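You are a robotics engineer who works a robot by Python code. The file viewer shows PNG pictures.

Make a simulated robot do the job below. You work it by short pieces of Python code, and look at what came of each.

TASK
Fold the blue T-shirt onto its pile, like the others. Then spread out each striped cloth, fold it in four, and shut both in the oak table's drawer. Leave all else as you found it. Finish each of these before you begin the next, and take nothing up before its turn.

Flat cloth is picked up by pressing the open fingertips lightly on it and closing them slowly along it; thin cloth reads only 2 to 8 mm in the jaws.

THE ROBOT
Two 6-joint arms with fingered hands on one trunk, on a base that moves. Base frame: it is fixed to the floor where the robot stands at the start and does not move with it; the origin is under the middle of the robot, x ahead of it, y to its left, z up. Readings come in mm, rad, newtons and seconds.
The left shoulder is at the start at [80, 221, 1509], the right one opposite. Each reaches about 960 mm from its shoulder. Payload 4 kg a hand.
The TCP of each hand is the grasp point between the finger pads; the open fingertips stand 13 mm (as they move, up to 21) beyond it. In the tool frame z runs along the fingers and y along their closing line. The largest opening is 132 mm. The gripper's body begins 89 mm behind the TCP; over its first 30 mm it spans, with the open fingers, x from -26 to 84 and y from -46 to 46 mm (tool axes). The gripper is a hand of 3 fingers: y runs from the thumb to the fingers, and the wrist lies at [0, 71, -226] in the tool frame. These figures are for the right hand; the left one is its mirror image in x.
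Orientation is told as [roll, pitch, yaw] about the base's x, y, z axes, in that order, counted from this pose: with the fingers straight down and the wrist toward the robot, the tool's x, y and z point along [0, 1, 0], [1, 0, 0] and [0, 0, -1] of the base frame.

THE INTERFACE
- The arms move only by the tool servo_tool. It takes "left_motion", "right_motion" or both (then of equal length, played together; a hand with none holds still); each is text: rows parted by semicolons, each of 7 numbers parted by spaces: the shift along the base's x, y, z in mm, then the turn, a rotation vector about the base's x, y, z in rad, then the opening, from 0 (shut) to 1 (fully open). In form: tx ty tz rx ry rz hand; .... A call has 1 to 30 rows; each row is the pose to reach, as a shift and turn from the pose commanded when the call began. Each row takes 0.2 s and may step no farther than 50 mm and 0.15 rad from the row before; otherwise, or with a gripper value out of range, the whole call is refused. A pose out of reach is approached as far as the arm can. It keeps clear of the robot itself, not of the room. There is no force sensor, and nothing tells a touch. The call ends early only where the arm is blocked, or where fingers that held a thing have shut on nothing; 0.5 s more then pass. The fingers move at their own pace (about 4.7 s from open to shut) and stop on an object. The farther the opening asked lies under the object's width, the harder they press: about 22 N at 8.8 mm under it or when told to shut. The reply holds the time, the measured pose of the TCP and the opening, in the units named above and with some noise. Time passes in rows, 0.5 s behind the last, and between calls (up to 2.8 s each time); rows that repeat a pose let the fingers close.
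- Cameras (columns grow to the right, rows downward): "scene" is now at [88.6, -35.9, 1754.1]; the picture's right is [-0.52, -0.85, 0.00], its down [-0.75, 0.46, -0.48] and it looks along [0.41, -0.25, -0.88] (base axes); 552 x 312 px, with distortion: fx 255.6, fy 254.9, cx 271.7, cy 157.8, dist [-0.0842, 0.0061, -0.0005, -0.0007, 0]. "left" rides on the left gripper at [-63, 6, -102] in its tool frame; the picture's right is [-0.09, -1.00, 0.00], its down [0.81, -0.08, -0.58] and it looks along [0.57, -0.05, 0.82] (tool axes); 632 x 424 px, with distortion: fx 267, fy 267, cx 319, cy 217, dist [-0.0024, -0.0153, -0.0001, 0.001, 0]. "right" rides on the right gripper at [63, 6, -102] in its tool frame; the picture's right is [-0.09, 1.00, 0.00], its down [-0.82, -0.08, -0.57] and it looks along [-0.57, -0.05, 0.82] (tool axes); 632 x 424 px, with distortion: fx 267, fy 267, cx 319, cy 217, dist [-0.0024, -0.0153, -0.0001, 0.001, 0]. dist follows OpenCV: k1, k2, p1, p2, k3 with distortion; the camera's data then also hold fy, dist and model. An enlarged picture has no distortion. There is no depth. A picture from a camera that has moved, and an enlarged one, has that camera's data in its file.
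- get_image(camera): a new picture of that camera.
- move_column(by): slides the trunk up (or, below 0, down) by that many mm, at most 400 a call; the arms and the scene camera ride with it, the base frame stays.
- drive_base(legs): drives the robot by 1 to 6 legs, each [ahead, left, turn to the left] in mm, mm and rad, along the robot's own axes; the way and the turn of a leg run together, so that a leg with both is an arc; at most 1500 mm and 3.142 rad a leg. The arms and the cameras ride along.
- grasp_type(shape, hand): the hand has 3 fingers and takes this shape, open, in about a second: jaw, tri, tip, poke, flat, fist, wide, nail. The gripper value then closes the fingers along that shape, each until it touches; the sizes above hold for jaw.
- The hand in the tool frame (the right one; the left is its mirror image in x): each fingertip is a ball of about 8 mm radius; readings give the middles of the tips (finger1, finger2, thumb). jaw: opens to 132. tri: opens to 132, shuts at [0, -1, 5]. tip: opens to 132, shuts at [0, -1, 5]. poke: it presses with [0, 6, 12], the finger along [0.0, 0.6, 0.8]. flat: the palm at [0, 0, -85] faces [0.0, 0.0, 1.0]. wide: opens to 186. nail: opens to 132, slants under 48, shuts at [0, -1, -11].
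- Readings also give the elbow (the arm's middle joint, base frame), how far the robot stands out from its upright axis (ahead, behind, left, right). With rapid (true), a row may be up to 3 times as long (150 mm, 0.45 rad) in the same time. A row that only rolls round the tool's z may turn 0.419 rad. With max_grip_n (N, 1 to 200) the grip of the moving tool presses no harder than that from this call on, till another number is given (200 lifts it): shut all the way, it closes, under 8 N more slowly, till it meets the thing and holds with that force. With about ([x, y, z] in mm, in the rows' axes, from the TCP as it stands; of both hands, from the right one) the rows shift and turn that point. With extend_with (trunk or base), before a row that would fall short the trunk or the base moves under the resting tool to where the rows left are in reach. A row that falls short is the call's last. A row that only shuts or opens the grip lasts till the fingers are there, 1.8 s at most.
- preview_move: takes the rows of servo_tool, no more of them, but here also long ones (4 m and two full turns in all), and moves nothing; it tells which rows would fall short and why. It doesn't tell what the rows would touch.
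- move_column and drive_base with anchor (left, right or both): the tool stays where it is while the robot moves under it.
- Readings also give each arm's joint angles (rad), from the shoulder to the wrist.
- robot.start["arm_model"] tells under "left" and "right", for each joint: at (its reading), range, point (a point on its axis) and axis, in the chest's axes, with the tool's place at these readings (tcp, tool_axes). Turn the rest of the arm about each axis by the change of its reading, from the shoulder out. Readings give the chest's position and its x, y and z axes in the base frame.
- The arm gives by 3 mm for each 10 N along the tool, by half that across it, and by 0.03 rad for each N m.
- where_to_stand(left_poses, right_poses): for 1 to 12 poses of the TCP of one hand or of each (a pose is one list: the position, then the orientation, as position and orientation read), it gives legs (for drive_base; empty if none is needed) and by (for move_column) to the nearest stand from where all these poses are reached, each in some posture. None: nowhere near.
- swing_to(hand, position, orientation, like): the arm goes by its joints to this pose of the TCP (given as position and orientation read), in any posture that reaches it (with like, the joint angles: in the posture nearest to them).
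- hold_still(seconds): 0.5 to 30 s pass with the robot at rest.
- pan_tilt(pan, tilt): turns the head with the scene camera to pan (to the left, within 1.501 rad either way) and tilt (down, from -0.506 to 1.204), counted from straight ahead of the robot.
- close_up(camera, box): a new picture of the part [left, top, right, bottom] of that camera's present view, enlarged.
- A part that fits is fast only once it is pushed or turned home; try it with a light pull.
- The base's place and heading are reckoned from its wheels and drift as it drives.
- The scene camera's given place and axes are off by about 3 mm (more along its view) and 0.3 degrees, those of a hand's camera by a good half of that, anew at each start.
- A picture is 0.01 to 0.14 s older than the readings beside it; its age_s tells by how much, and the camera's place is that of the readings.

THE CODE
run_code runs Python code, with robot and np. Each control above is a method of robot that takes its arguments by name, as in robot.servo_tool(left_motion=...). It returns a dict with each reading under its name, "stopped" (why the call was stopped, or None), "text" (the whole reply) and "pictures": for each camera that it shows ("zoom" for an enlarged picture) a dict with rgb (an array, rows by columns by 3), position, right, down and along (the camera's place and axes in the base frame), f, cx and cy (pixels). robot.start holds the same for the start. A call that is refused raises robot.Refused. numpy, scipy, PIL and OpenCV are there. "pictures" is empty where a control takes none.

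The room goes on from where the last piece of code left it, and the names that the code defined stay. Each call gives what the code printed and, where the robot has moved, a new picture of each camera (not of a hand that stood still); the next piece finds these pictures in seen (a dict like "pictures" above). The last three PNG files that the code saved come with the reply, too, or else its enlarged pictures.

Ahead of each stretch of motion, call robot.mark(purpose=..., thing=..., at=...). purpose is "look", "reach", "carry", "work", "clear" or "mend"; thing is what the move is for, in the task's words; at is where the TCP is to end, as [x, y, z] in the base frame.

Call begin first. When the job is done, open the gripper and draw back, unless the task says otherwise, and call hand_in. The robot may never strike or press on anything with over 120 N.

Request:
begin()

```text
The code runs in /workdir/runs/start0.
time: 0.0
left_position: [333.9, -63.3, 835.3]
left_orientation: [0.002, 0.002, 0.0]
left_grip_width: 131.7
left_shape: jaw
left_fingertips: [[-12.3, 73.3, 4.6], [12.1, 73.9, 4.7], [-0.2, -74.1, 3.9]]
left_joint angles: [-0.721, 0.157, 0.0, 1.281, 0.475, -1.958, 0.784]
left_elbow: [152.0, 158.0, 1145.0]
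right_position: [380.7, -414.5, 817.9]
right_orientation: [0.0, 0.0, -0.002]
right_grip_width: 131.7
right_shape: jaw
right_fingertips: [[11.9, 73.9, 5.1], [-11.9, 74.1, 4.7], [-0.2, -74.3, 4.5]]
right_joint angles: [0.48, 0.133, 0.0, 1.262, -0.333, -2.009, -0.525]
right_elbow: [157.0, -261.0, 1143.0]
trunk travel left (down, up): [-762.0, 78.0]
robot x, y, heading: [-1.0, -1.4, -0.001]
stands out: [520.0, 290.0, 320.0, 470.0]
chest position: [2.7, -1.6, 1509.2]
chest axes: [[1.0, 0.0, -0.0018], [0.0, 1.0, 0.0011], [0.0018, -0.0011, 1.0]]
head pan, tilt: [-0.552, 1.072]
at 0 s; pictures: scene, right, left
```

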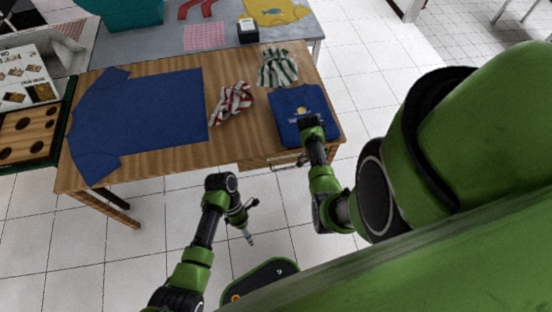

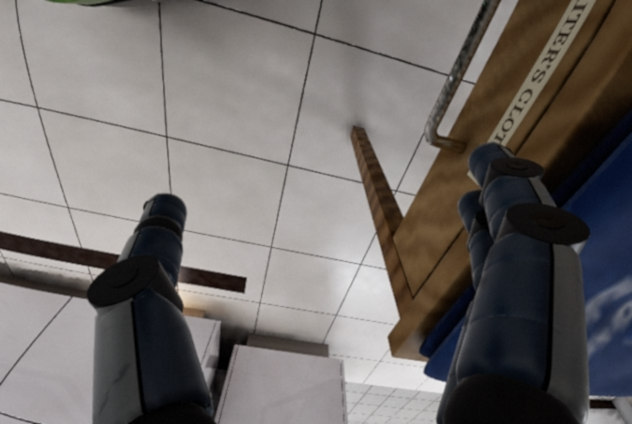

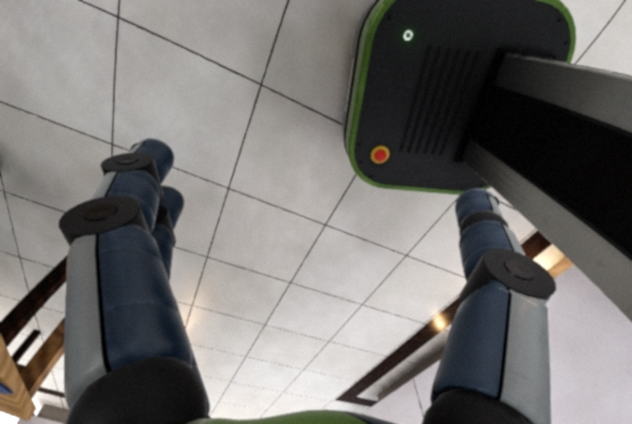

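```python
import json, os
from PIL import Image
print(robot.start.keys())
for k,v in robot.start.items():
    if k not in ('pictures','text'): print(k, v)
p=robot.start['pictures']['scene']
print({k:(v if k!='rgb' else v.shape) for k,v in p.items()})
Image.fromarray(p['rgb']).resize((1656,936),Image.LANCZOS).save('s0.png')
r=robot.close_up(camera='scene',box=[40,30,220,200])
z=r['pictures']['zoom']; print({k:(v if k!='rgb' else v.shape) for k,v in z.items()})
Image.fromarray(z['rgb']).save('z1.png')
r=robot.close_up(camera='scene',box=[200,30,360,190])
z2=r['pictures']['zoom']
Image.fromarray(z2['rgb']).save('z2.png')
print(r['text'])
```

```text
dict_keys(['stopped', 'text', 'time', 'left_position', 'left_orientation', 'left_grip_width', 'left_shape', 'left_fingertips', 'left_joint angles', 'left_elbow', 'right_position', 'right_orientation', 'right_grip_width', 'right_shape', 'right_fingertips', 'right_joint angles', 'right_elbow', 'trunk travel left (down, up)', 'robot x, y, heading', 'stands out', 'chest position', 'chest axes', 'head pan, tilt', 'pictures', 'arm_model'])
stopped None
time 0.0
left_position [333.9, -63.3, 835.3]
left_orientation [0.002, 0.002, 0.0]
left_grip_width 131.7
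left_shape jaw
left_fingertips [[-12.3, 73.3, 4.6], [12.1, 73.9, 4.7], [-0.2, -74.1, 3.9]]
left_joint angles [-0.721, 0.157, 0.0, 1.281, 0.475, -1.958, 0.784]
left_elbow [152.0, 158.0, 1145.0]
right_position [380.7, -414.5, 817.9]
right_orientation [0.0, 0.0, -0.002]
right_grip_width 131.7
right_shape jaw
right_fingertips [[11.9, 73.9, 5.1], [-11.9, 74.1, 4.7], [-0.2, -74.3, 4.5]]
right_joint angles [0.48, 0.133, 0.0, 1.262, -0.333, -2.009, -0.525]
right_elbow [157.0, -261.0, 1143.0]
trunk travel left (down, up) [-762.0, 78.0]
robot x, y, heading [-1.0, -1.4, -0.001]
stands out [520.0, 290.0, 320.0, 470.0]
chest position [2.7, -1.6, 1509.2]
chest axes [[1.0, 0.0, -0.0018], [0.0, 1.0, 0.0011], [0.0018, -0.0011, 1.0]]
head pan, tilt [-0.552, 1.072]
arm_model {'left': {'at': [-0.72012, 0.15673, 0.0, 1.28055, 0.47456, -1.95843, 0.7833], 'range': [[-1.8675, 1.8675], [-1.15192, 2.16421], [0.0, 0.0], [0.03491, 2.56563], [-2.86234, 2.86234], [-2.00713, 2.00713], [-3.00197, 3.00197]], 'point': [[77.1, 222.5, 103.7], [77.3, 222.4, 0.0], [90.7, 210.7, -111.0], [150.1, 158.7, -364.2], [227.9, 90.5, -416.2], [401.2, -61.6, -446.7], [356.3, -61.5, -500.4]], 'axis': [[-0.0018, 0.0011, 1.0], [-0.6595, -0.7517, -0.0004], [0.0, 0.0, 0.0], [-0.6595, -0.7517, -0.0004], [-0.7452, 0.6538, 0.1311], [-0.5417, -0.7083, 0.4526], [0.6416, -0.0005, 0.767]], 'slides': [False, False, False, False, False, False, False], 'tcp': [330.9, -61.5, -672.4], 'tool_axes': [[0.0007, 1.0, 0.0001], [1.0, -0.0007, 0.0015], [0.0015, 0.0001, -1.0]]}, 'right': {'at': [0.48084, 0.13195, 0.0, 1.26135, -0.33336, -2.00957, -0.52552], 'range': [[-1.8675, 1.8675], [-1.15192, 2.16421], [0.0, 0.0], [0.03491, 2.56563], [-2.86234, 2.86234], [-2.00713, 2.00713], [-3.00197, 3.00197]], 'point': [[77.1, -219.1, 104.1], [77.3, -219.2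, 0.5], [90.6, -226.2, -111.0], [155.0, -259.8, -366.0], [244.7, -306.6, -422.5], [447.7, -412.5, -463.1], [402.9, -412.5, -516.9]], 'axis': [[0.0018, -0.0011, -1.0], [-0.4625, -0.8866, 0.0001], [0.0, 0.0, 0.0], [-0.4625, -0.8866, 0.0001], [0.873, -0.4554, -0.1746], [-0.3864, -0.8642, 0.3223], [-0.6403, -0.0002, -0.7681]], 'slides': [False, False, False, False, False, False, False], 'tcp': [377.7, -412.7, -689.0], 'tool_axes': [[0.0012, 1.0, -0.0013], [1.0, -0.0012, 0.0032], [0.0032, -0.0013, -1.0]]}}
{'position': array([  88.6,  -35.9, 1754.1]), 'right': array([-5.235e-01, -8.521e-01,  1.000e-04]), 'down': array([-0.7492,  0.4602, -0.4763]), 'along': array([ 0.4058, -0.2494, -0.8793]), 'f': 255.6, 'cx': 271.7, 'cy': 157.8, 'fy': 254.9, 'dist': array([-0.0842,  0.0061, -0.0005, -0.0007,  0.    ]), 'model': 'radial', 'age_s': 0.046, 'rgb': (312, 552, 3)}
{'position': array([  88.6,  -35.9, 1754.1]), 'right': array([-5.235e-01, -8.521e-01,  1.000e-04]), 'down': array([-0.7492,  0.4602, -0.4763]), 'along': array([ 0.4058, -0.2494, -0.8793]), 'f': 427.8, 'cx': 534.2, 'cy': 237.5, 'age_s': 0.046, 'rgb': (315, 552, 3)}
1.90 times; it has an f, cx and cy of its own
at 0 s; pictures: s0.png, z1.png, z2.png
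```

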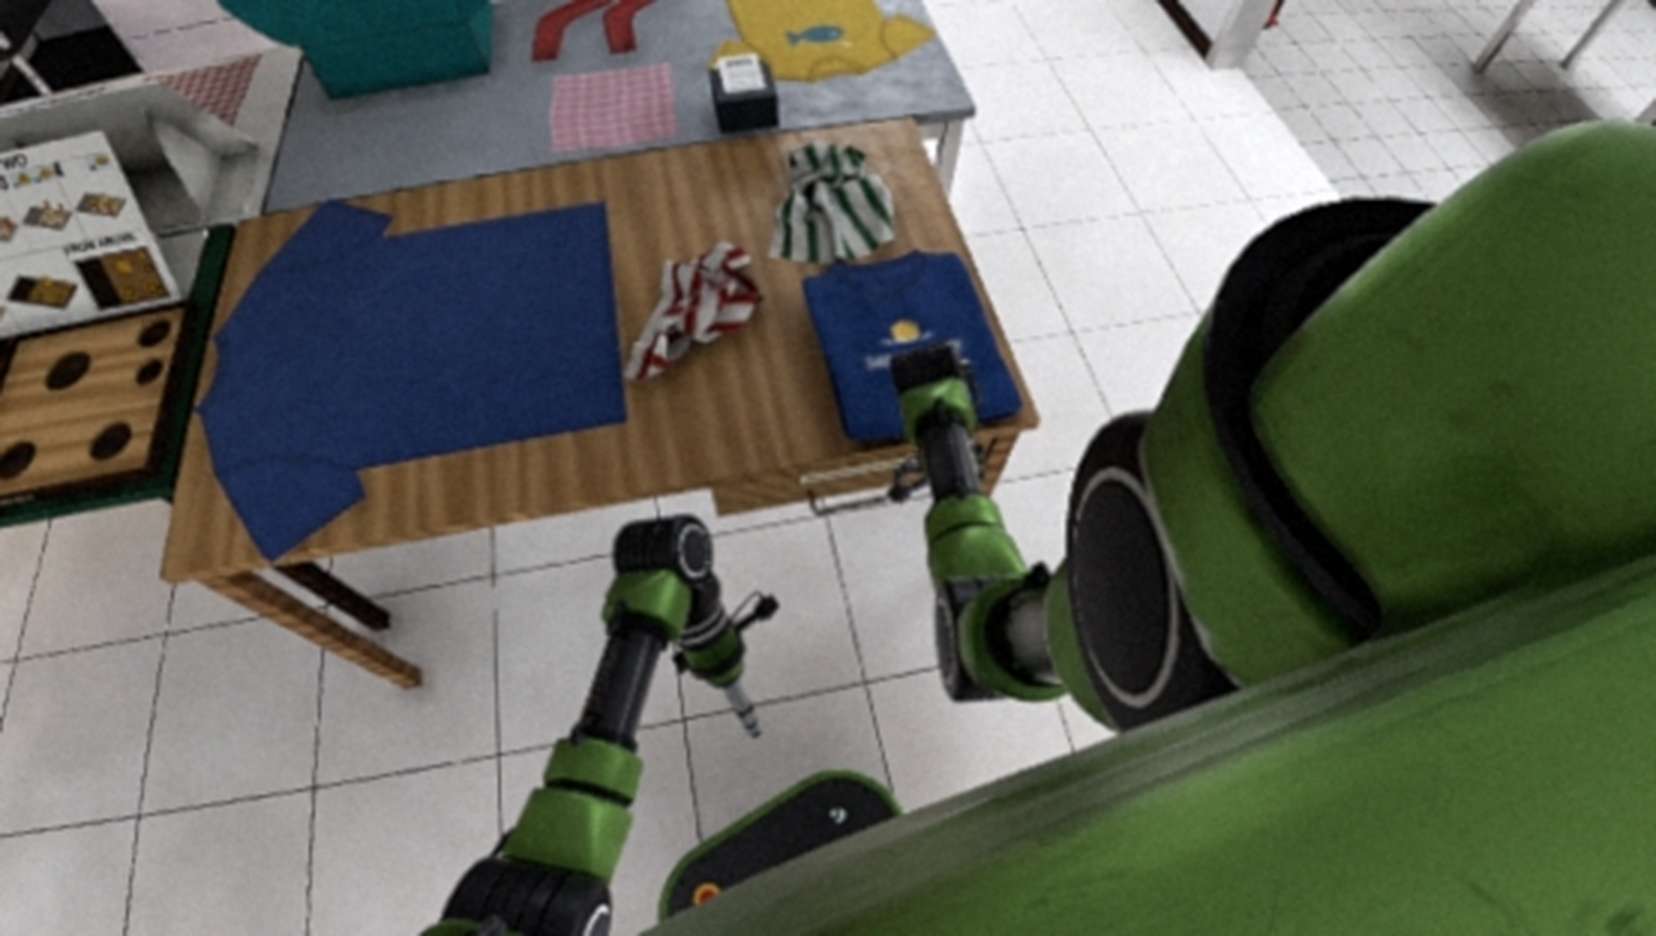

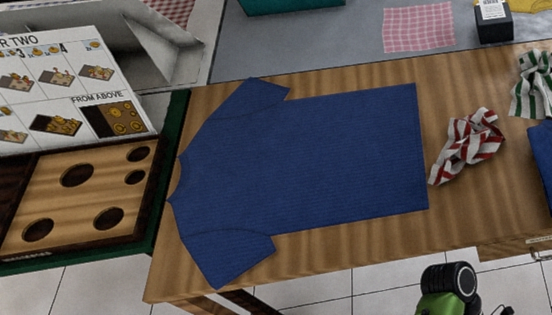

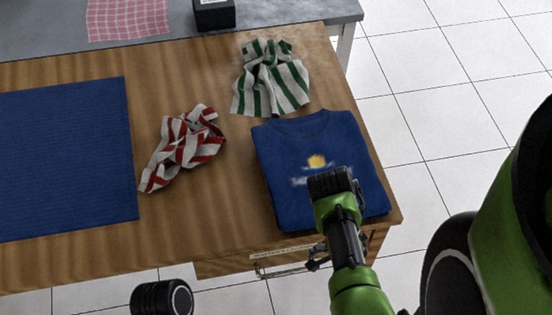

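```python
import cv2
from scipy.spatial.transform import Rotation as Rot
def ray(p,u,v):
    if 'dist' in p and p.get('dist') is not None:
        K=np.array([[p['f'],0,p['cx']],[0,p.get('fy',p['f']),p['cy']],[0,0,1.]])
        xy=cv2.undistortPointsIter(np.array([[[u,v]]],float),K,np.array(p['dist'],float),None,None,(3,100,1e-9))[0,0]
    else:
        xy=np.array([(u-p['cx'])/p['f'],(v-p['cy'])/p.get('fy',p['f'])])
    d=np.array(p['along'])+xy[0]*np.array(p['right'])+xy[1]*np.array(p['down'])
    return np.array(p['position'],float),d/np.linalg.norm(d)
def hit(p,u,v,z):
    o,d=ray(p,u,v); return o+d*(z-o[2])/d[2]
def proj(p,P):
    P=np.atleast_2d(np.array(P,float))-np.array(p['position'])
    R=np.array([p['right'],p['down'],p['along']])
    c=P@R.T
    x=c[:,0]/c[:,2];y=c[:,1]/c[:,2]
    if p.get('dist') is not None:
        k1,k2,p1,p2,k3=p['dist'];r2=x*x+y*y
        s=1+k1*r2+k2*r2*r2+k3*r2**3
        x,y=x*s+2*p1*x*y+p2*(r2+2*x*x),y*s+p1*(r2+2*y*y)+2*p2*x*y
    return np.stack([x*p['f']+p['cx'],y*p.get('fy',p['f'])+p['cy']],1)
def tri(obs):
    A=np.zeros((3,3));b=np.zeros(3)
    for p,u,v in obs:
        o,d=ray(p,u,v);M=np.eye(3)-np.outer(d,d);A+=M;b+=M@o
    X=np.linalg.solve(A,b)
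    res=[np.linalg.norm(np.cross(X-ray(p,u,v)[0],ray(p,u,v)[1])) for p,u,v in obs]
    return X,res
def zoom(cam,box,name=None,s=2):
    z=robot.close_up(camera=cam,box=box)['pictures']['zoom']
    if name:
        im=Image.fromarray(z['rgb']); im.resize((im.width*s,im.height*s),Image.LANCZOS).save(name)
    return z
S0=robot.start['pictures']['scene'];R0=robot.start['pictures']['right'];L0=robot.start['pictures']['left']
za=zoom('scene',[255,75,355,155],'za.png')
zb=zoom('scene',[230,120,350,188],'zb.png')
zc=zoom('right',[330,0,632,424],'zc.png')
print([(z['f'],z['cx'],z['cy'],z['rgb'].shape) for z in (za,zb,zc)])
print(hit(S0,415/3,683/3,0),hit(S0,385/3,626/3,0),hit(R0,357,128,0))
```

```text
[(984.5, 144.9, 325.3, (315, 552, 3)), (1166.3, 190.9, 174.6, (315, 552, 3)), (240.3, 297.9, 216.5, (421, 632, 3))]
[910.9816404  550.03015081   0.        ] [1083.01552834  570.67150971    0.        ] [ 489.42391858 -638.03556037    0.        ]
at 0 s; pictures: za.png, zb.png, zc.png
```

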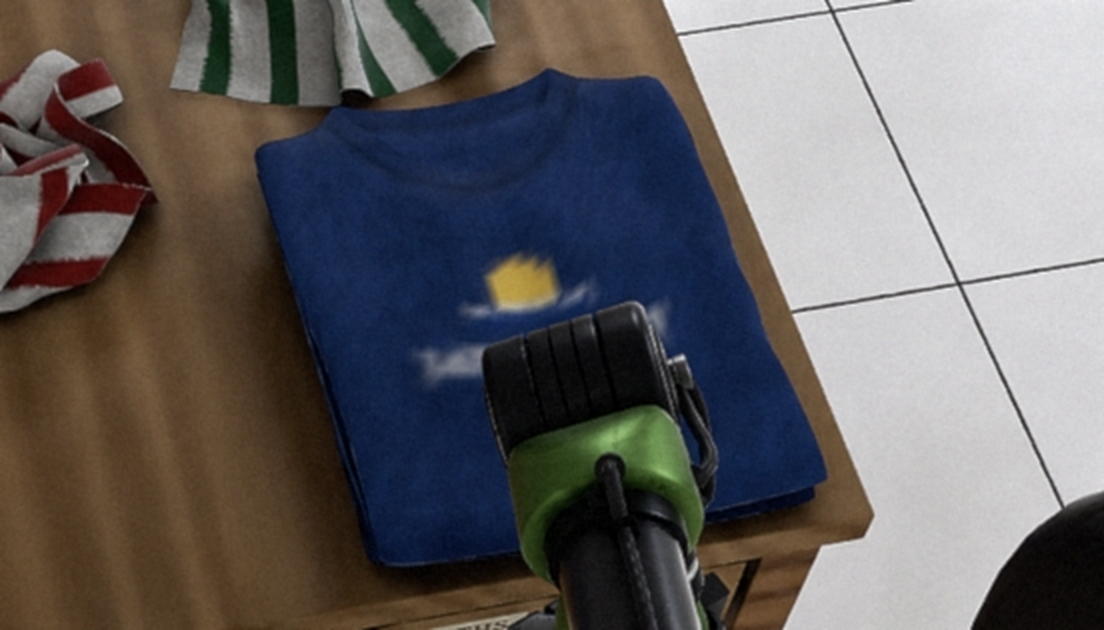

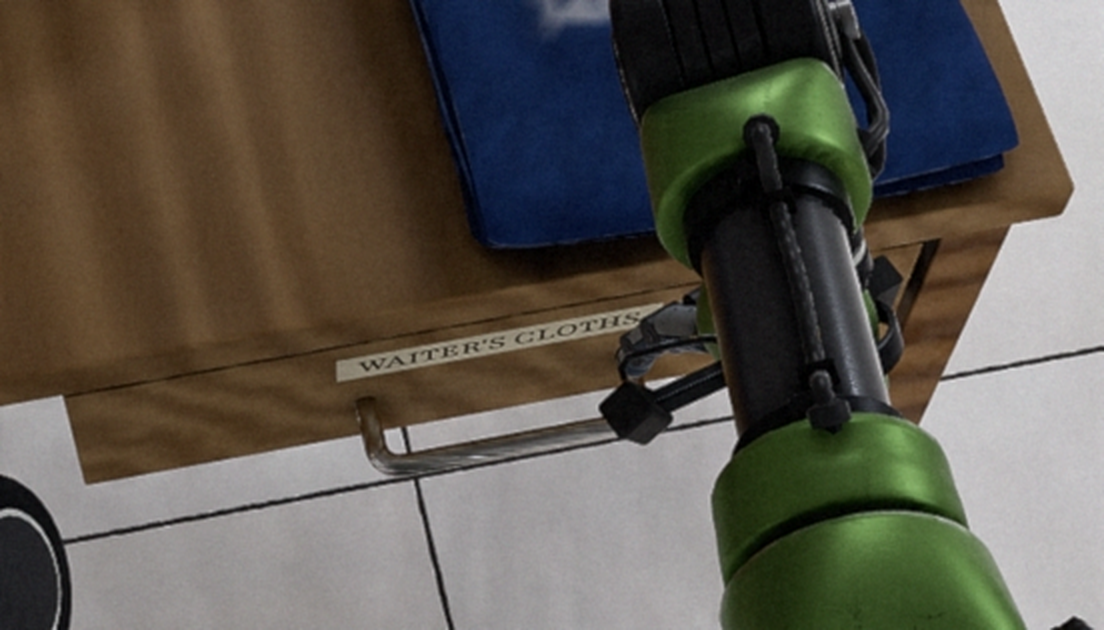

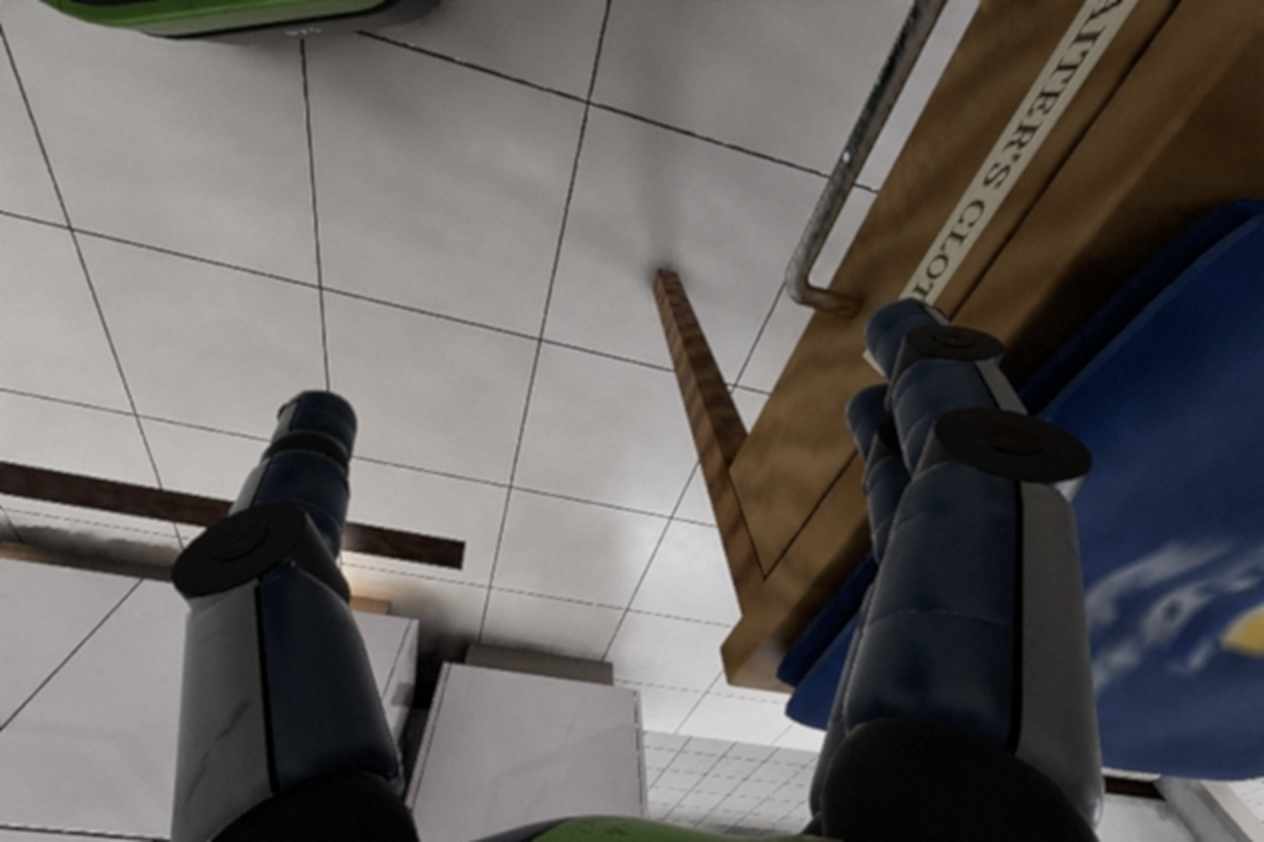

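```python
def Z(z,u,v,s=2): return (z,(u+.5)/s-.5,(v+.5)/s-.5)
print('corner top',tri([Z(za,873,514),Z(zc,727,683)]))
print('corner bot',tri([Z(za,864,537),Z(zc,721,648)]))
print('pile top corner',tri([Z(za,827,477),Z(zc,787,712)]))
print('pile bot corner',tri([Z(za,815,497),Z(zc,779,676)]))
print('pile top corner L',tri([Z(zb,485,245),Z(zc,1264,212)]))
zd=zoom('scene',[45,150,150,235],'zd.png')
ze=zoom('scene',[45,55,150,135],'ze.png')
zf=zoom('scene',[195,30,330,130],'zf.png')
```

```text
corner top (array([ 441.67273267, -659.52690928,  764.83401745]), [np.float64(1.1722092936876778), np.float64(1.1722092936876618)])
corner bot (array([ 441.63035838, -659.64385794,  741.01888475]), [np.float64(0.11083700161415858), np.float64(0.11083700161409626)])
pile top corner (array([ 465.47980155, -634.69216425,  794.37657677]), [np.float64(0.6502682471354739), np.float64(0.6502682471355494)])
pile bot corner (array([ 465.68955974, -630.92572573,  776.47055389]), [np.float64(0.1732813108901916), np.float64(0.17328131089020649)])
pile top corner L (array([ 562.41390415, -389.78070216,  780.10047594]), [np.float64(4.428712577600877), np.float64(4.428712577600839)])
at 0 s; pictures: zd.png, ze.png, zf.png
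```

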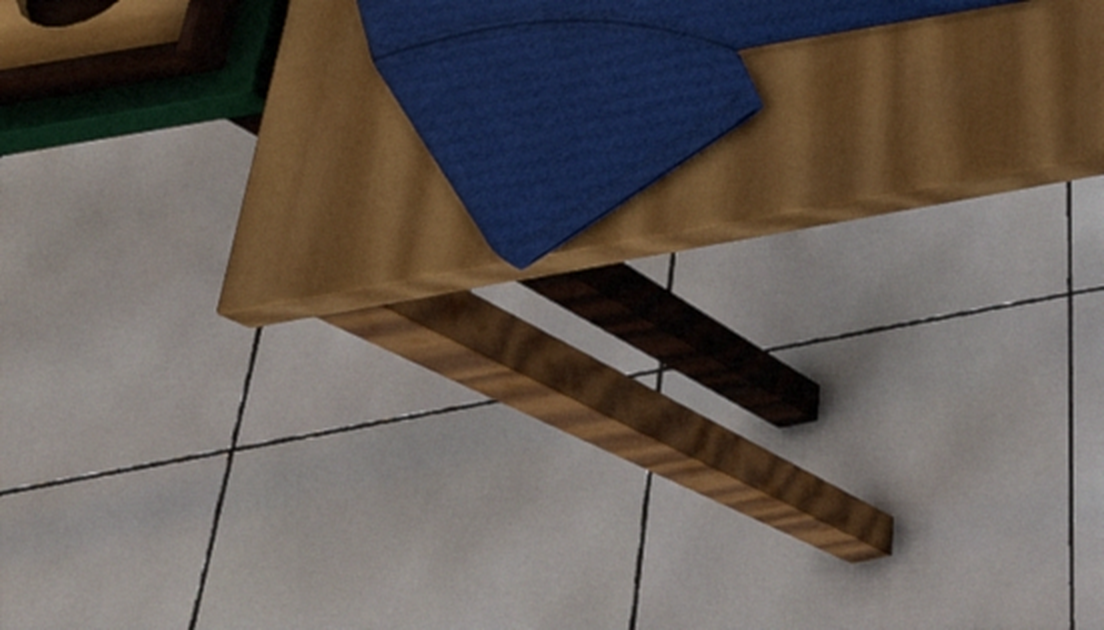

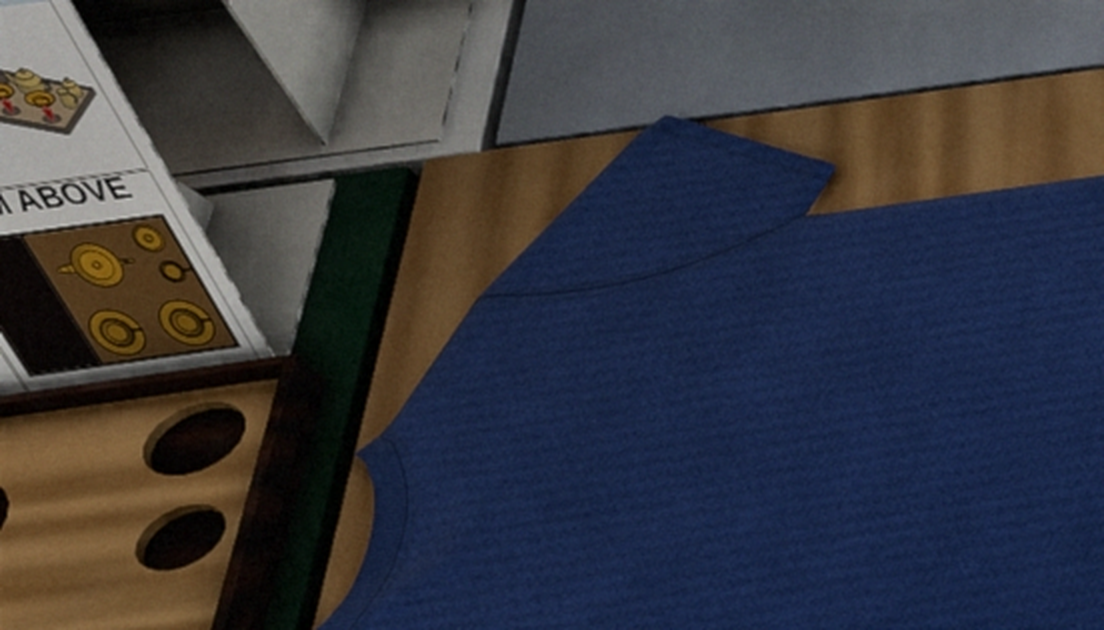

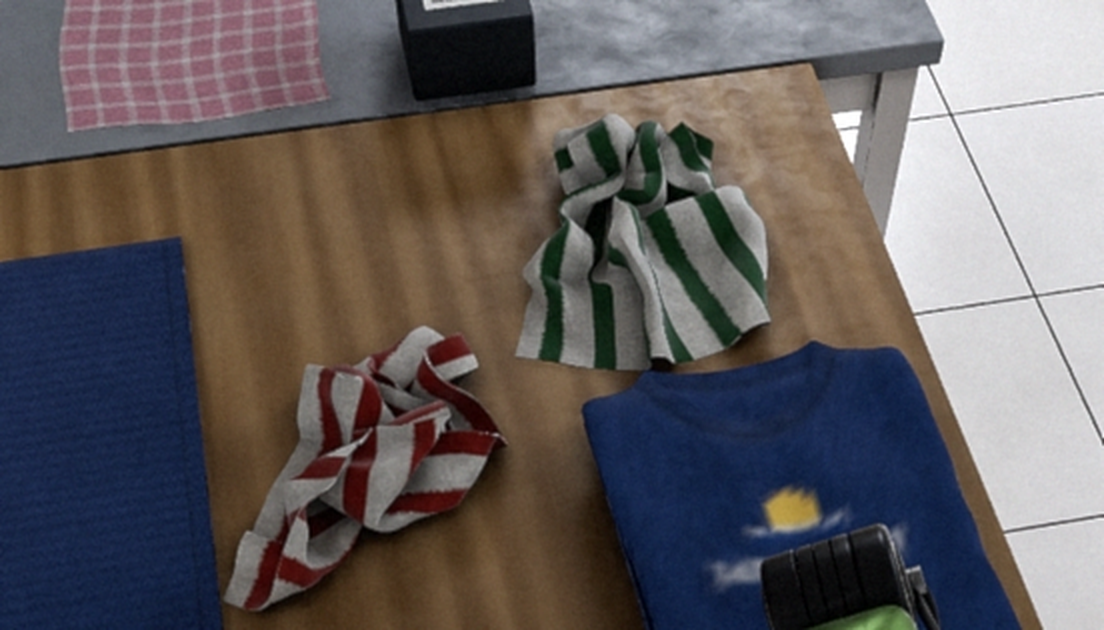

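```python
H=764.
cFR=hit(*Z(za,873,514),H); cFL=hit(*Z(zd,217,312),H); cBL=hit(*Z(ze,422,160),H); cBR=hit(*Z(zf,812,63),H)
print(cFR,cFL,cBL,cBR)
print(np.linalg.norm(cFR-cFL),np.linalg.norm(cBL-cBR),np.linalg.norm(cFR-cBR),np.linalg.norm(cFL-cBL))
e=cFL-cFR; th=np.arctan2(e[1],e[0])-np.pi/2; print(th, np.arctan2(*(cBR-cFR)[[1,0]]), np.arctan2(*(cBL-cFL)[[1,0]]))
TH=th; O=np.array([*(cFR[:2]+cFL[:2])/2,0.])
def Rz(a): return Rot.from_euler('z',a).as_matrix()
def T2B(p): return O+np.array(p,float)@Rz(TH).T
def B2T(p): return (np.array(p,float)-O)@Rz(TH)
print(B2T([0,0,0]))
def topview(pics,xr,yr,z,name,res=1.0,grid=100,gain=1.0,pts=None):
    # table frame: X (away from robot) is up, Y (left) is left
    xs=np.arange(xr[1],xr[0],-res); ys=np.arange(yr[1],yr[0],-res)
    X,Y=np.meshgrid(xs,ys,indexing='ij')
    P=T2B(np.stack([X.ravel(),Y.ravel(),np.full(X.size,z)],1))
    out=np.zeros(X.shape+(3,),np.uint8)
    for p in pics:
        uv=proj(p,P).reshape(X.shape+(2,)).astype(np.float32)
        front=((P-p['position'])@np.array(p['along'])).reshape(X.shape)>0
        c=(P-p['position']); cs=(c@np.array(p['along'])/np.linalg.norm(c,axis=1)).reshape(X.shape)
        h,w=p['rgb'].shape[:2]
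        im=cv2.remap(p['rgb'],uv[...,0],uv[...,1],cv2.INTER_CUBIC)
        m=front&(cs>0.5)&(uv[...,0]>=1)&(uv[...,0]<w-2)&(uv[...,1]>=1)&(uv[...,1]<h-2)
        out[m]=im[m]
    out=np.clip(out.astype(float)*gain,0,255).astype(np.uint8).copy()
    if grid:
        ov=out.copy()
        for x in range(int(np.ceil(xr[0]/grid))*grid,int(xr[1])+1,grid):
            r=int(round((xr[1]-x)/res)); cv2.line(ov,(0,r),(out.shape[1],r),(255,255,0),1)
        for y in range(int(np.ceil(yr[0]/grid))*grid,int(yr[1])+1,grid):
            c=int(round((yr[1]-y)/res)); cv2.line(ov,(c,0),(c,out.shape[0]),(255,255,0),1)
        out=cv2.addWeighted(ov,.3,out,.7,0)
        for x in range(int(np.ceil(xr[0]/grid))*grid,int(xr[1])+1,grid):
            r=int(round((xr[1]-x)/res)); cv2.putText(out,str(x),(2,r-2),0,.42,(255,255,0),1,cv2.LINE_AA)
        for y in range(int(np.ceil(yr[0]/grid))*grid,int(yr[1])+1,grid):
            c=int(round((yr[1]-y)/res)); cv2.putText(out,str(y),(c+2,12),0,.42,(255,255,0),1,cv2.LINE_AA)
    if pts is not None:
        for q in pts: cv2.circle(out,(int(round((yr[1]-q[1])/res)),int(round((xr[1]-q[0])/res))),4,(255,0,255),1,cv2.LINE_AA)
    Image.fromarray(out).save(name); return out
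def tiles(xr,yr,z,n=(2,4),cam='scene'):
    base=robot.get_image(camera=cam)['pictures'][cam]
    h,w=base['rgb'].shape[:2]; out=[base]
    xs=np.linspace(*xr,n[0]+1); ys=np.linspace(*yr,n[1]+1)
    for i in range(n[0]):
        for j in range(n[1]):
            uv=proj(base,T2B([[x,y,z] for x in xs[i:i+2] for y in ys[j:j+2]]))
            b=[max(0,int(uv[:,0].min())-3),max(0,int(uv[:,1].min())-3),min(w,int(uv[:,0].max())+3),min(h,int(uv[:,1].max())+3)]
            if b[2]-b[0]>15 and b[3]-b[1]>15: out.append(zoom(cam,b))
    return out
tl0=tiles((-100,750),(-750,750),H,(3,4))
_=topview(tl0,(-120,800),(-760,760),H,'top0.png',gain=1.3)
```

```text
[ 443.21641859 -660.32362167  764.        ] [897.73821158 589.34790827 764.        ] [1601.36776755  339.70872598  764.        ] [1140.42910426 -914.69405299  764.        ]
1329.7627581754775 1336.4096614399646 742.165645517169 746.601817149295
-0.3488386964027548 -0.3498328417527217 -0.3409337364625042
[-642.22464581 -195.82319149    0.        ]
at 0 s; pictures: top0.png
```

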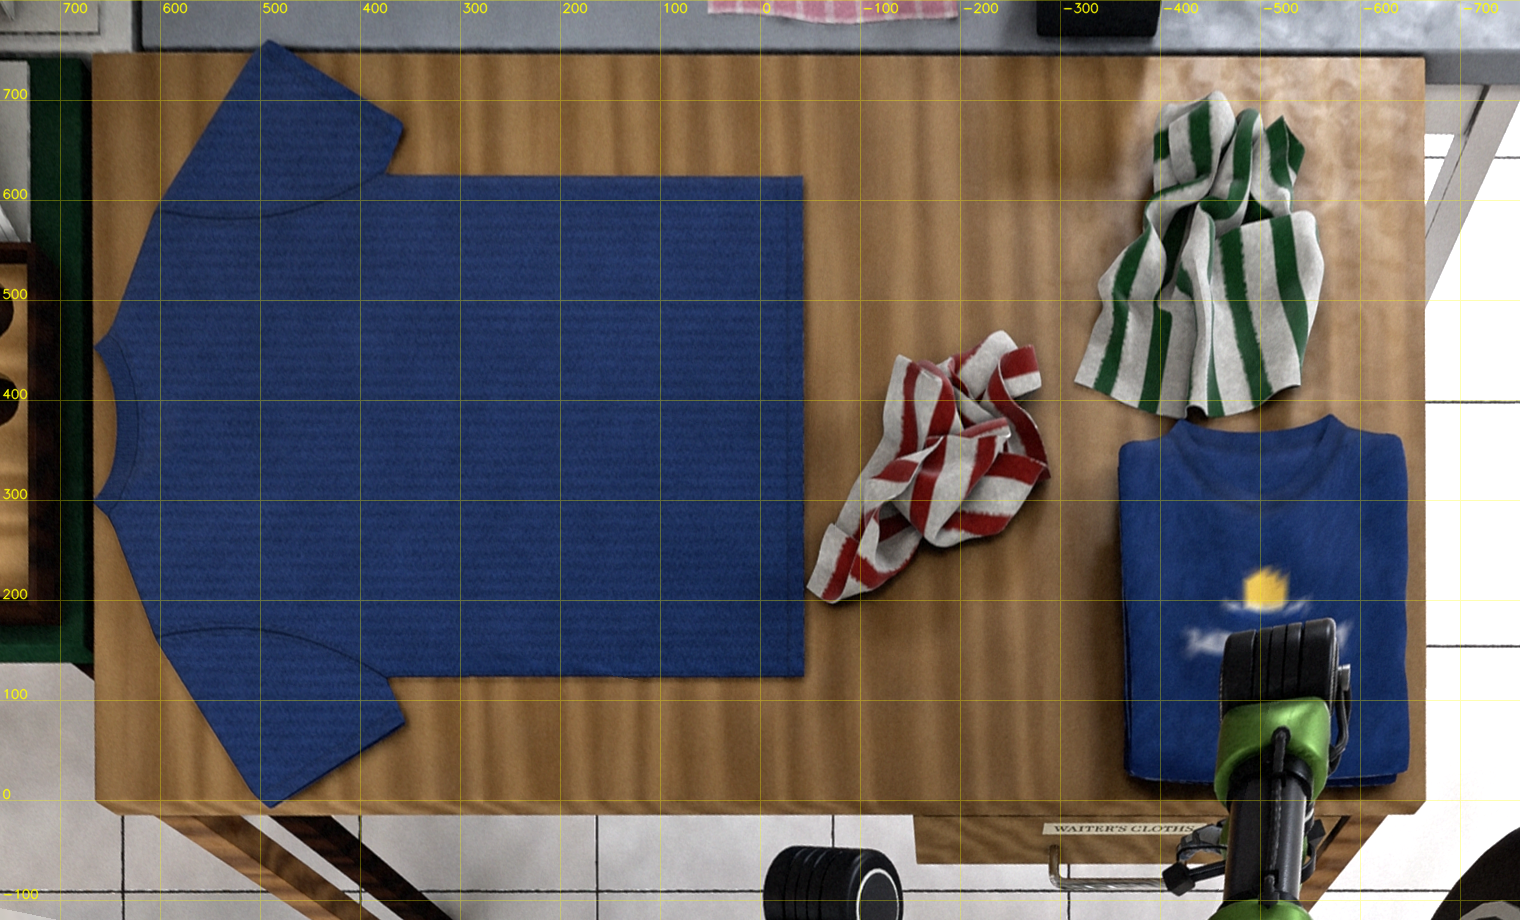

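```python
from scipy.optimize import least_squares
AM=robot.start['arm_model']
R0T=np.array([[0,1,0],[1,0,0],[0,0,-1.]]).T  # columns tool x,y,z
def ori2R(o): return Rot.from_euler('xyz',o).as_matrix()@R0T
def R2ori(R): return Rot.from_matrix(R@R0T.T).as_euler('xyz')
def rod(a,t):
    K=np.array([[0,-a[2],a[1]],[a[2],0,-a[0]],[-a[1],a[0],0]]); return np.eye(3)+np.sin(t)*K+(1-np.cos(t))*K@K
IDX=[0,1,3,4,5,6]
MD={}
for h in AM:
    m=AM[h]; ax=np.array(m['axis'])[IDX]; ax/=np.linalg.norm(ax,axis=1)[:,None]
    MD[h]=dict(at=np.array(m['at'])[IDX],rg=np.array(m['range'])[IDX],pt=np.array(m['point'])[IDX],ax=ax,tcp=np.array(m['tcp']),R=Rot.from_matrix(np.array(m['tool_axes']).T).as_matrix())
def fk(h,q,full=False):
    m=MD[h];R=np.eye(3);t=np.zeros(3);P=[];A=[]
    for i in range(6):
        P.append(R@m['pt'][i]+t);A.append(R@m['ax'][i])
        Ri=rod(m['ax'][i],q[i]-m['at'][i]); t=t+R@(m['pt'][i]-Ri@m['pt'][i]); R=R@Ri
    if full: return R@m['tcp']+t,R@m['R'],np.array(P),np.array(A)
    return R@m['tcp']+t,R@m['R']
def ik(h,p,R,q0,it=60):
    m=MD[h];q=np.array(q0,float)
    for k in range(it):
        pp,RR,P,A=fk(h,q,True)
        e=np.r_[(p-pp)/300,Rot.from_matrix(R@RR.T).as_rotvec()]
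        if np.linalg.norm(e)<1e-4: break
        J=np.r_[np.cross(A,pp-P).T/300,A.T]
        dq=J.T@np.linalg.solve(J@J.T+1e-4*np.eye(6),e)
        n=np.abs(dq).max()
        if n>.4: dq*=.4/n
        q=np.clip(q+dq,m['rg'][:,0],m['rg'][:,1])
    pp,RR=fk(h,q)
    return q,np.linalg.norm(p-pp),np.linalg.norm(Rot.from_matrix(R@RR.T).as_rotvec())
def margin(h,q): 
    m=MD[h]; return np.minimum(q-m['rg'][:,0],m['rg'][:,1]-q)
for h in MD:
    P=MD[h]['pt']; print(h,np.linalg.norm(P[2]-P[1]),np.linalg.norm(P[4]-P[2]))
    p,R,P,A=fk(h,np.zeros(6),True); print(p.round(),R.round(2),P.round(),A.round(2),sep='\n')
print(hit(L0,352,165,250),hit(L0,385,5,250),hit(L0,470,160,250),hit(L0,503,55,250))
for z in (794,):
    print([B2T(hit(*Z(za,u,v),z)).round() for u,v in [(256,152),(375,562),(827,477),(660,80),(548,69),(335,106)]])
_=topview(tl0,(-50,450),(-720,-280),794,'pile.png',res=.5,grid=50,gain=1.6)
```

```text
left 376.8277723310743 344.0778254988252
[ 170.  221. -935.]
[[ 0.    0.76  0.64]
 [ 1.    0.   -0.  ]
 [-0.    0.64 -0.76]]
[[  77.  222.  104.]
 [  77.  222.   -0.]
 [ 116.  222. -375.]
 [  78.  222. -484.]
 [  78.  222. -717.]
 [  79.  222. -787.]]
[[-0.  0.  1.]
 [-0. -1.  0.]
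 [-0. -1.  0.]
 [-0.  0.  1.]
 [-0. -1.  0.]
 [-0.  0.  1.]]
right 376.8393556941737 344.12060385858905
[ 170. -220. -935.]
[[-0.    0.76  0.64]
 [ 1.    0.   -0.  ]
 [-0.    0.64 -0.76]]
[[  77. -219.  104.]
 [  77. -219.    0.]
 [ 116. -220. -374.]
 [  78. -220. -484.]
 [  78. -220. -716.]
 [  79. -220. -786.]]
[[ 0. -0. -1.]
 [ 0. -1.  0.]
 [ 0. -1.  0.]
 [ 0. -0. -1.]
 [ 0. -1.  0.]
 [ 0. -0. -1.]]
[218.0020563  172.77665024 250.        ] [ 208.38420315 -180.51402091  250.        ] [-102.65303871  128.27158403  250.        ] [ -74.37999772 -120.55441044  250.        ]
[array([ 325., -355.,  794.]), array([  10., -362.,  794.]), array([  13., -633.,  794.]), array([ 333., -628.,  794.]), array([ 357., -558.,  794.]), array([ 353., -413.,  794.])]
at 0 s; pictures: pile.png
```

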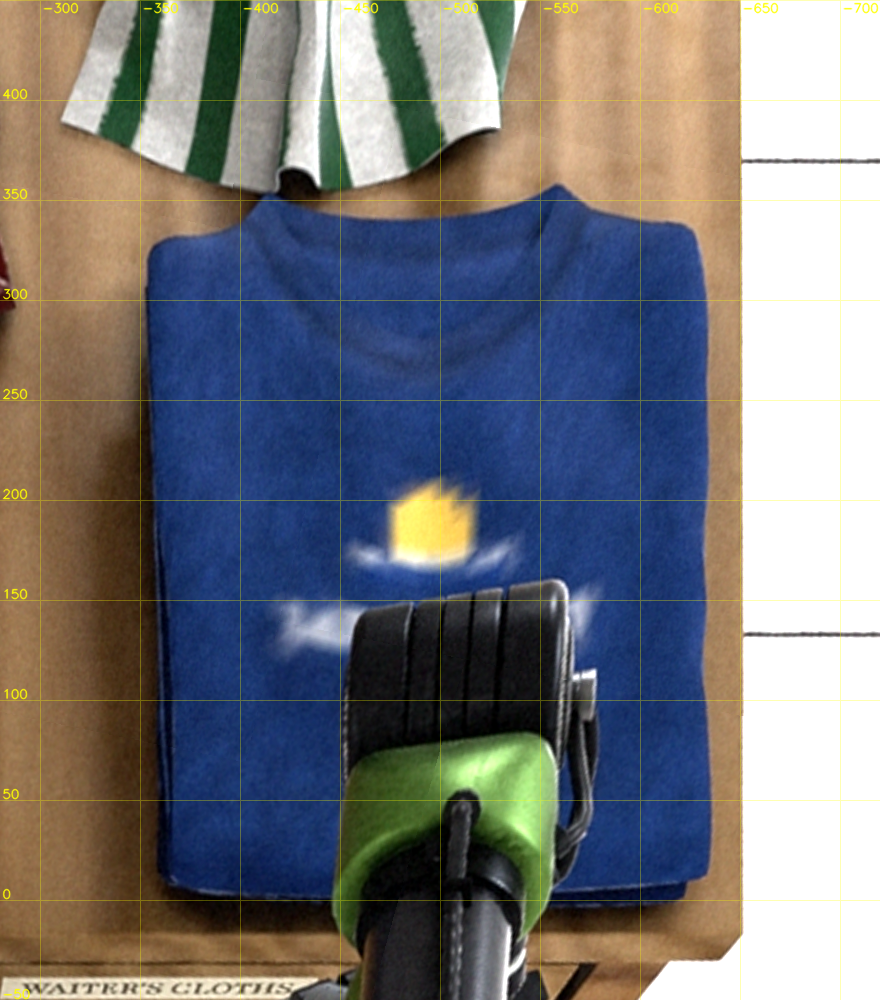

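```python
rng=np.random.default_rng(0)
def chest_from(stand):  # stand: X,Y,heading (table frame), z of chest
    return np.array([stand[0],stand[1],stand[3]],float),Rz(stand[2])
def Rt(yaw,tx=0,ty=0):
    # tool orientation in the table frame: yaw (deg), then tilt about table X / Y (deg)
    return Rot.from_rotvec(np.radians([tx,ty,0])).as_matrix()@Rz(np.radians(yaw))@R0T
def sols(h,stand,p,R,seeds=None):
    c,Rc=chest_from(stand); pl=Rc.T@(np.array(p,float)-c); Rl=Rc.T@R
    out=[]
    if seeds is None:
        seeds=[[0,.4,1.2,a,b,c_] for a in (-1.5,0,1.5) for b in (-1.2,1.2) for c_ in (-2,0,2)]
    for s in seeds:
        q,e1,e2=ik(h,pl,Rl,s,40)
        if e1<1 and e2<.005 and not any(np.abs(q-o).max()<.05 for o in out): out.append(q)
    return out
np.set_printoptions(precision=2,suppress=True,linewidth=170)
for h,stand,p in [('left',(-300,230,0,1450),(30,480,780)),('left',(-300,230,0,1450),(436,480,790)),('left',(-120,230,0,1450),(436,480,790)),('left',(-120,230,0,1450),(30,480,790)),('left',(-80,230,0,1250),(700,480,780)),('left',(-80,230,0,1250),(320,480,790))]:
    print(h,stand,p)
    for yaw in (0,-45,-90,-135,-160,180,160,135,90,45):
        ss=sols(h,stand,p,Rt(yaw))
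        print('  ',yaw,[(q.round(2).tolist(),round(margin(h,q).min(),2)) for q in ss])
```

```text
left (-300, 230, 0, 1450) (30, 480, 780)
   0 []
   -45 [([-0.07, -0.19, 1.67, -0.48, -2.0, -0.8], np.float64(0.01)), ([-0.07, -0.19, 1.67, 2.66, 2.0, 2.34], np.float64(0.01))]
   -90 [([-0.17, -0.31, 1.77, -0.69, -1.59, -1.37], np.float64(0.42)), ([-0.17, -0.31, 1.77, 2.45, 1.59, 1.77], np.float64(0.41))]
   -135 [([-0.11, -0.45, 1.86, -0.63, -1.03, -2.02], np.float64(0.7)), ([-0.11, -0.45, 1.86, 2.52, 1.03, 1.12], np.float64(0.35))]
   -160 [([0.02, -0.49, 1.89, -0.31, -0.75, -2.66], np.float64(0.35)), ([0.02, -0.49, 1.89, 2.83, 0.75, 0.48], np.float64(0.03))]
   180 [([0.15, -0.5, 1.89, 0.15, -0.71, 2.91], np.float64(0.09))]
   160 [([0.27, -0.48, 1.88, -2.63, 0.88, -0.85], np.float64(0.23)), ([0.27, -0.48, 1.88, 0.51, -0.88, 2.29], np.float64(0.68))]
   135 [([0.37, -0.42, 1.84, -2.46, 1.2, -1.34], np.float64(0.4)), ([0.37, -0.42, 1.84, 0.68, -1.2, 1.81], np.float64(0.72))]
   90 [([0.37, -0.28, 1.74, 0.65, -1.73, 1.21], np.float64(0.28)), ([0.37, -0.28, 1.74, -2.49, 1.72, -1.93], np.float64(0.28))]
   45 []
left (-300, 230, 0, 1450) (436, 480, 790)
   0 []
   -45 []
   -90 []
   -135 []
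   -160 []
   180 []
   160 []
   135 []
   90 []
   45 []
left (-120, 230, 0, 1450) (436, 480, 790)
   0 [([0.05, 0.57, 0.68, -0.04, -1.96, -0.05], np.float64(0.05))]
   -45 [([-0.04, 0.48, 0.85, -0.47, -1.85, -0.75], np.float64(0.16)), ([-0.04, 0.48, 0.85, 2.67, 1.85, 2.39], np.float64(0.16))]
   -90 [([-0.09, 0.3, 1.12, -0.7, -1.51, -1.41], np.float64(0.49)), ([-0.09, 0.3, 1.12, 2.44, 1.51, 1.73], np.float64(0.42))]
   -135 [([-0.05, 0.14, 1.33, -0.58, -1.05, -2.12], np.float64(0.88)), ([-0.05, 0.14, 1.33, 2.56, 1.05, 1.02], np.float64(0.3))]
   -160 [([0.01, 0.1, 1.39, -0.29, -0.84, -2.68], np.float64(0.32)), ([0.01, 0.1, 1.39, 2.85, 0.84, 0.46], np.float64(0.01))]
   180 []
   160 [([0.13, 0.11, 1.38, -2.75, 0.89, -0.63], np.float64(0.11)), ([0.13, 0.11, 1.38, 0.39, -0.89, 2.51], np.float64(0.49))]
   135 [([0.18, 0.16, 1.31, -2.51, 1.12, -1.14], np.float64(0.35)), ([0.18, 0.16, 1.31, 0.63, -1.12, 2.0], np.float64(0.89))]
   90 [([0.2, 0.33, 1.08, 0.68, -1.58, 1.31], np.float64(0.43)), ([0.2, 0.33, 1.08, -2.46, 1.58, -1.83], np.float64(0.4))]
   45 [([0.15, 0.5, 0.81, 0.41, -1.88, 0.65], np.float64(0.13)), ([0.15, 0.5, 0.81, -2.73, 1.88, -2.49], np.float64(0.13))]
left (-120, 230, 0, 1450) (30, 480, 790)
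   0 []
   -45 [([-0.18, -0.66, 2.0, -0.4, -1.92, -0.63], np.float64(0.09)), ([-0.18, -0.66, 2.0, 2.74, 1.92, 2.51], np.float64(0.09))]
   -90 [([-0.53, -0.76, 2.03, -0.59, -1.66, -0.97], np.float64(0.35)), ([-0.53, -0.76, 2.03, 2.55, 1.66, 2.17], np.float64(0.31))]
   -135 [([-0.79, -0.89, 2.06, -0.74, -1.27, -1.3], np.float64(0.26)), ([-0.78, -0.89, 2.06, 2.4, 1.26, 1.84], np.float64(0.26))]
   -160 [([0.61, -0.95, 2.06, -2.76, 0.46, -0.55], np.float64(0.1)), ([0.6, -0.95, 2.06, 0.37, -0.46, 2.61], np.float64(0.2))]
   180 [([1.52, -0.9, 2.06, 0.75, -1.23, 1.33], np.float64(0.25)), ([1.52, -0.9, 2.06, -2.39, 1.23, -1.81], np.float64(0.25)), ([-1.62, -1.03, 2.06, 2.38, 1.19, 1.97], np.float64(0.12))]
   160 [([1.46, -0.84, 2.05, -2.46, 1.44, -1.98], np.float64(0.31)), ([1.46, -0.84, 2.05, 0.68, -1.44, 1.16], np.float64(0.31))]
   135 [([1.3, -0.77, 2.04, 0.6, -1.64, 0.99], np.float64(0.37)), ([1.3, -0.77, 2.04, -2.55, 1.64, -2.15], np.float64(0.32))]
   90 [([0.94, -0.67, 2.0, 0.41, -1.91, 0.65], np.float64(0.1)), ([0.94, -0.67, 2.0, -2.73, 1.9, -2.49], np.float64(0.1))]
   45 []
left (-80, 230, 0, 1250) (700, 480, 780)
   0 []
   -45 []
   -90 []
   -135 [([-0.03, 0.87, 0.72, -0.55, -1.13, -2.2], np.float64(0.69)), ([-0.03, 0.87, 0.72, 2.6, 1.13, 0.94], np.float64(0.27))]
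   -160 [([0.01, 0.79, 0.87, -0.26, -1.01, -2.73], np.float64(0.27))]
   180 []
   160 [([0.08, 0.79, 0.86, 0.32, -1.03, 2.63], np.float64(0.37)), ([0.08, 0.79, 0.86, -2.82, 1.03, -0.51], np.float64(0.04))]
   135 [([0.12, 0.89, 0.68, -2.56, 1.16, -1.03], np.float64(0.3)), ([0.12, 0.89, 0.68, 0.58, -1.16, 2.11], np.float64(0.64))]
   90 []
   45 []
left (-80, 230, 0, 1250) (320, 480, 790)
   0 []
   -45 []
   -90 []
   -135 [([-0.08, -0.21, 2.31, -0.51, -1.6, -2.42], np.float64(0.26)), ([-0.08, -0.21, 2.31, 2.63, 1.6, 0.72], np.float64(0.23))]
   -160 [([0.01, -0.26, 2.35, -0.22, -1.43, -2.85], np.float64(0.15))]
   180 []
   160 [([0.2, -0.24, 2.34, 0.34, -1.48, 2.67], np.float64(0.23)), ([0.2, -0.24, 2.34, -2.8, 1.48, -0.47], np.float64(0.06))]
   135 [([0.28, -0.18, 2.29, -2.54, 1.69, -0.86], np.float64(0.28)), ([0.28, -0.18, 2.29, 0.6, -1.69, 2.28], np.float64(0.28))]
   90 []
   45 []
at 0 s; pictures: none, as the robot has not moved
```

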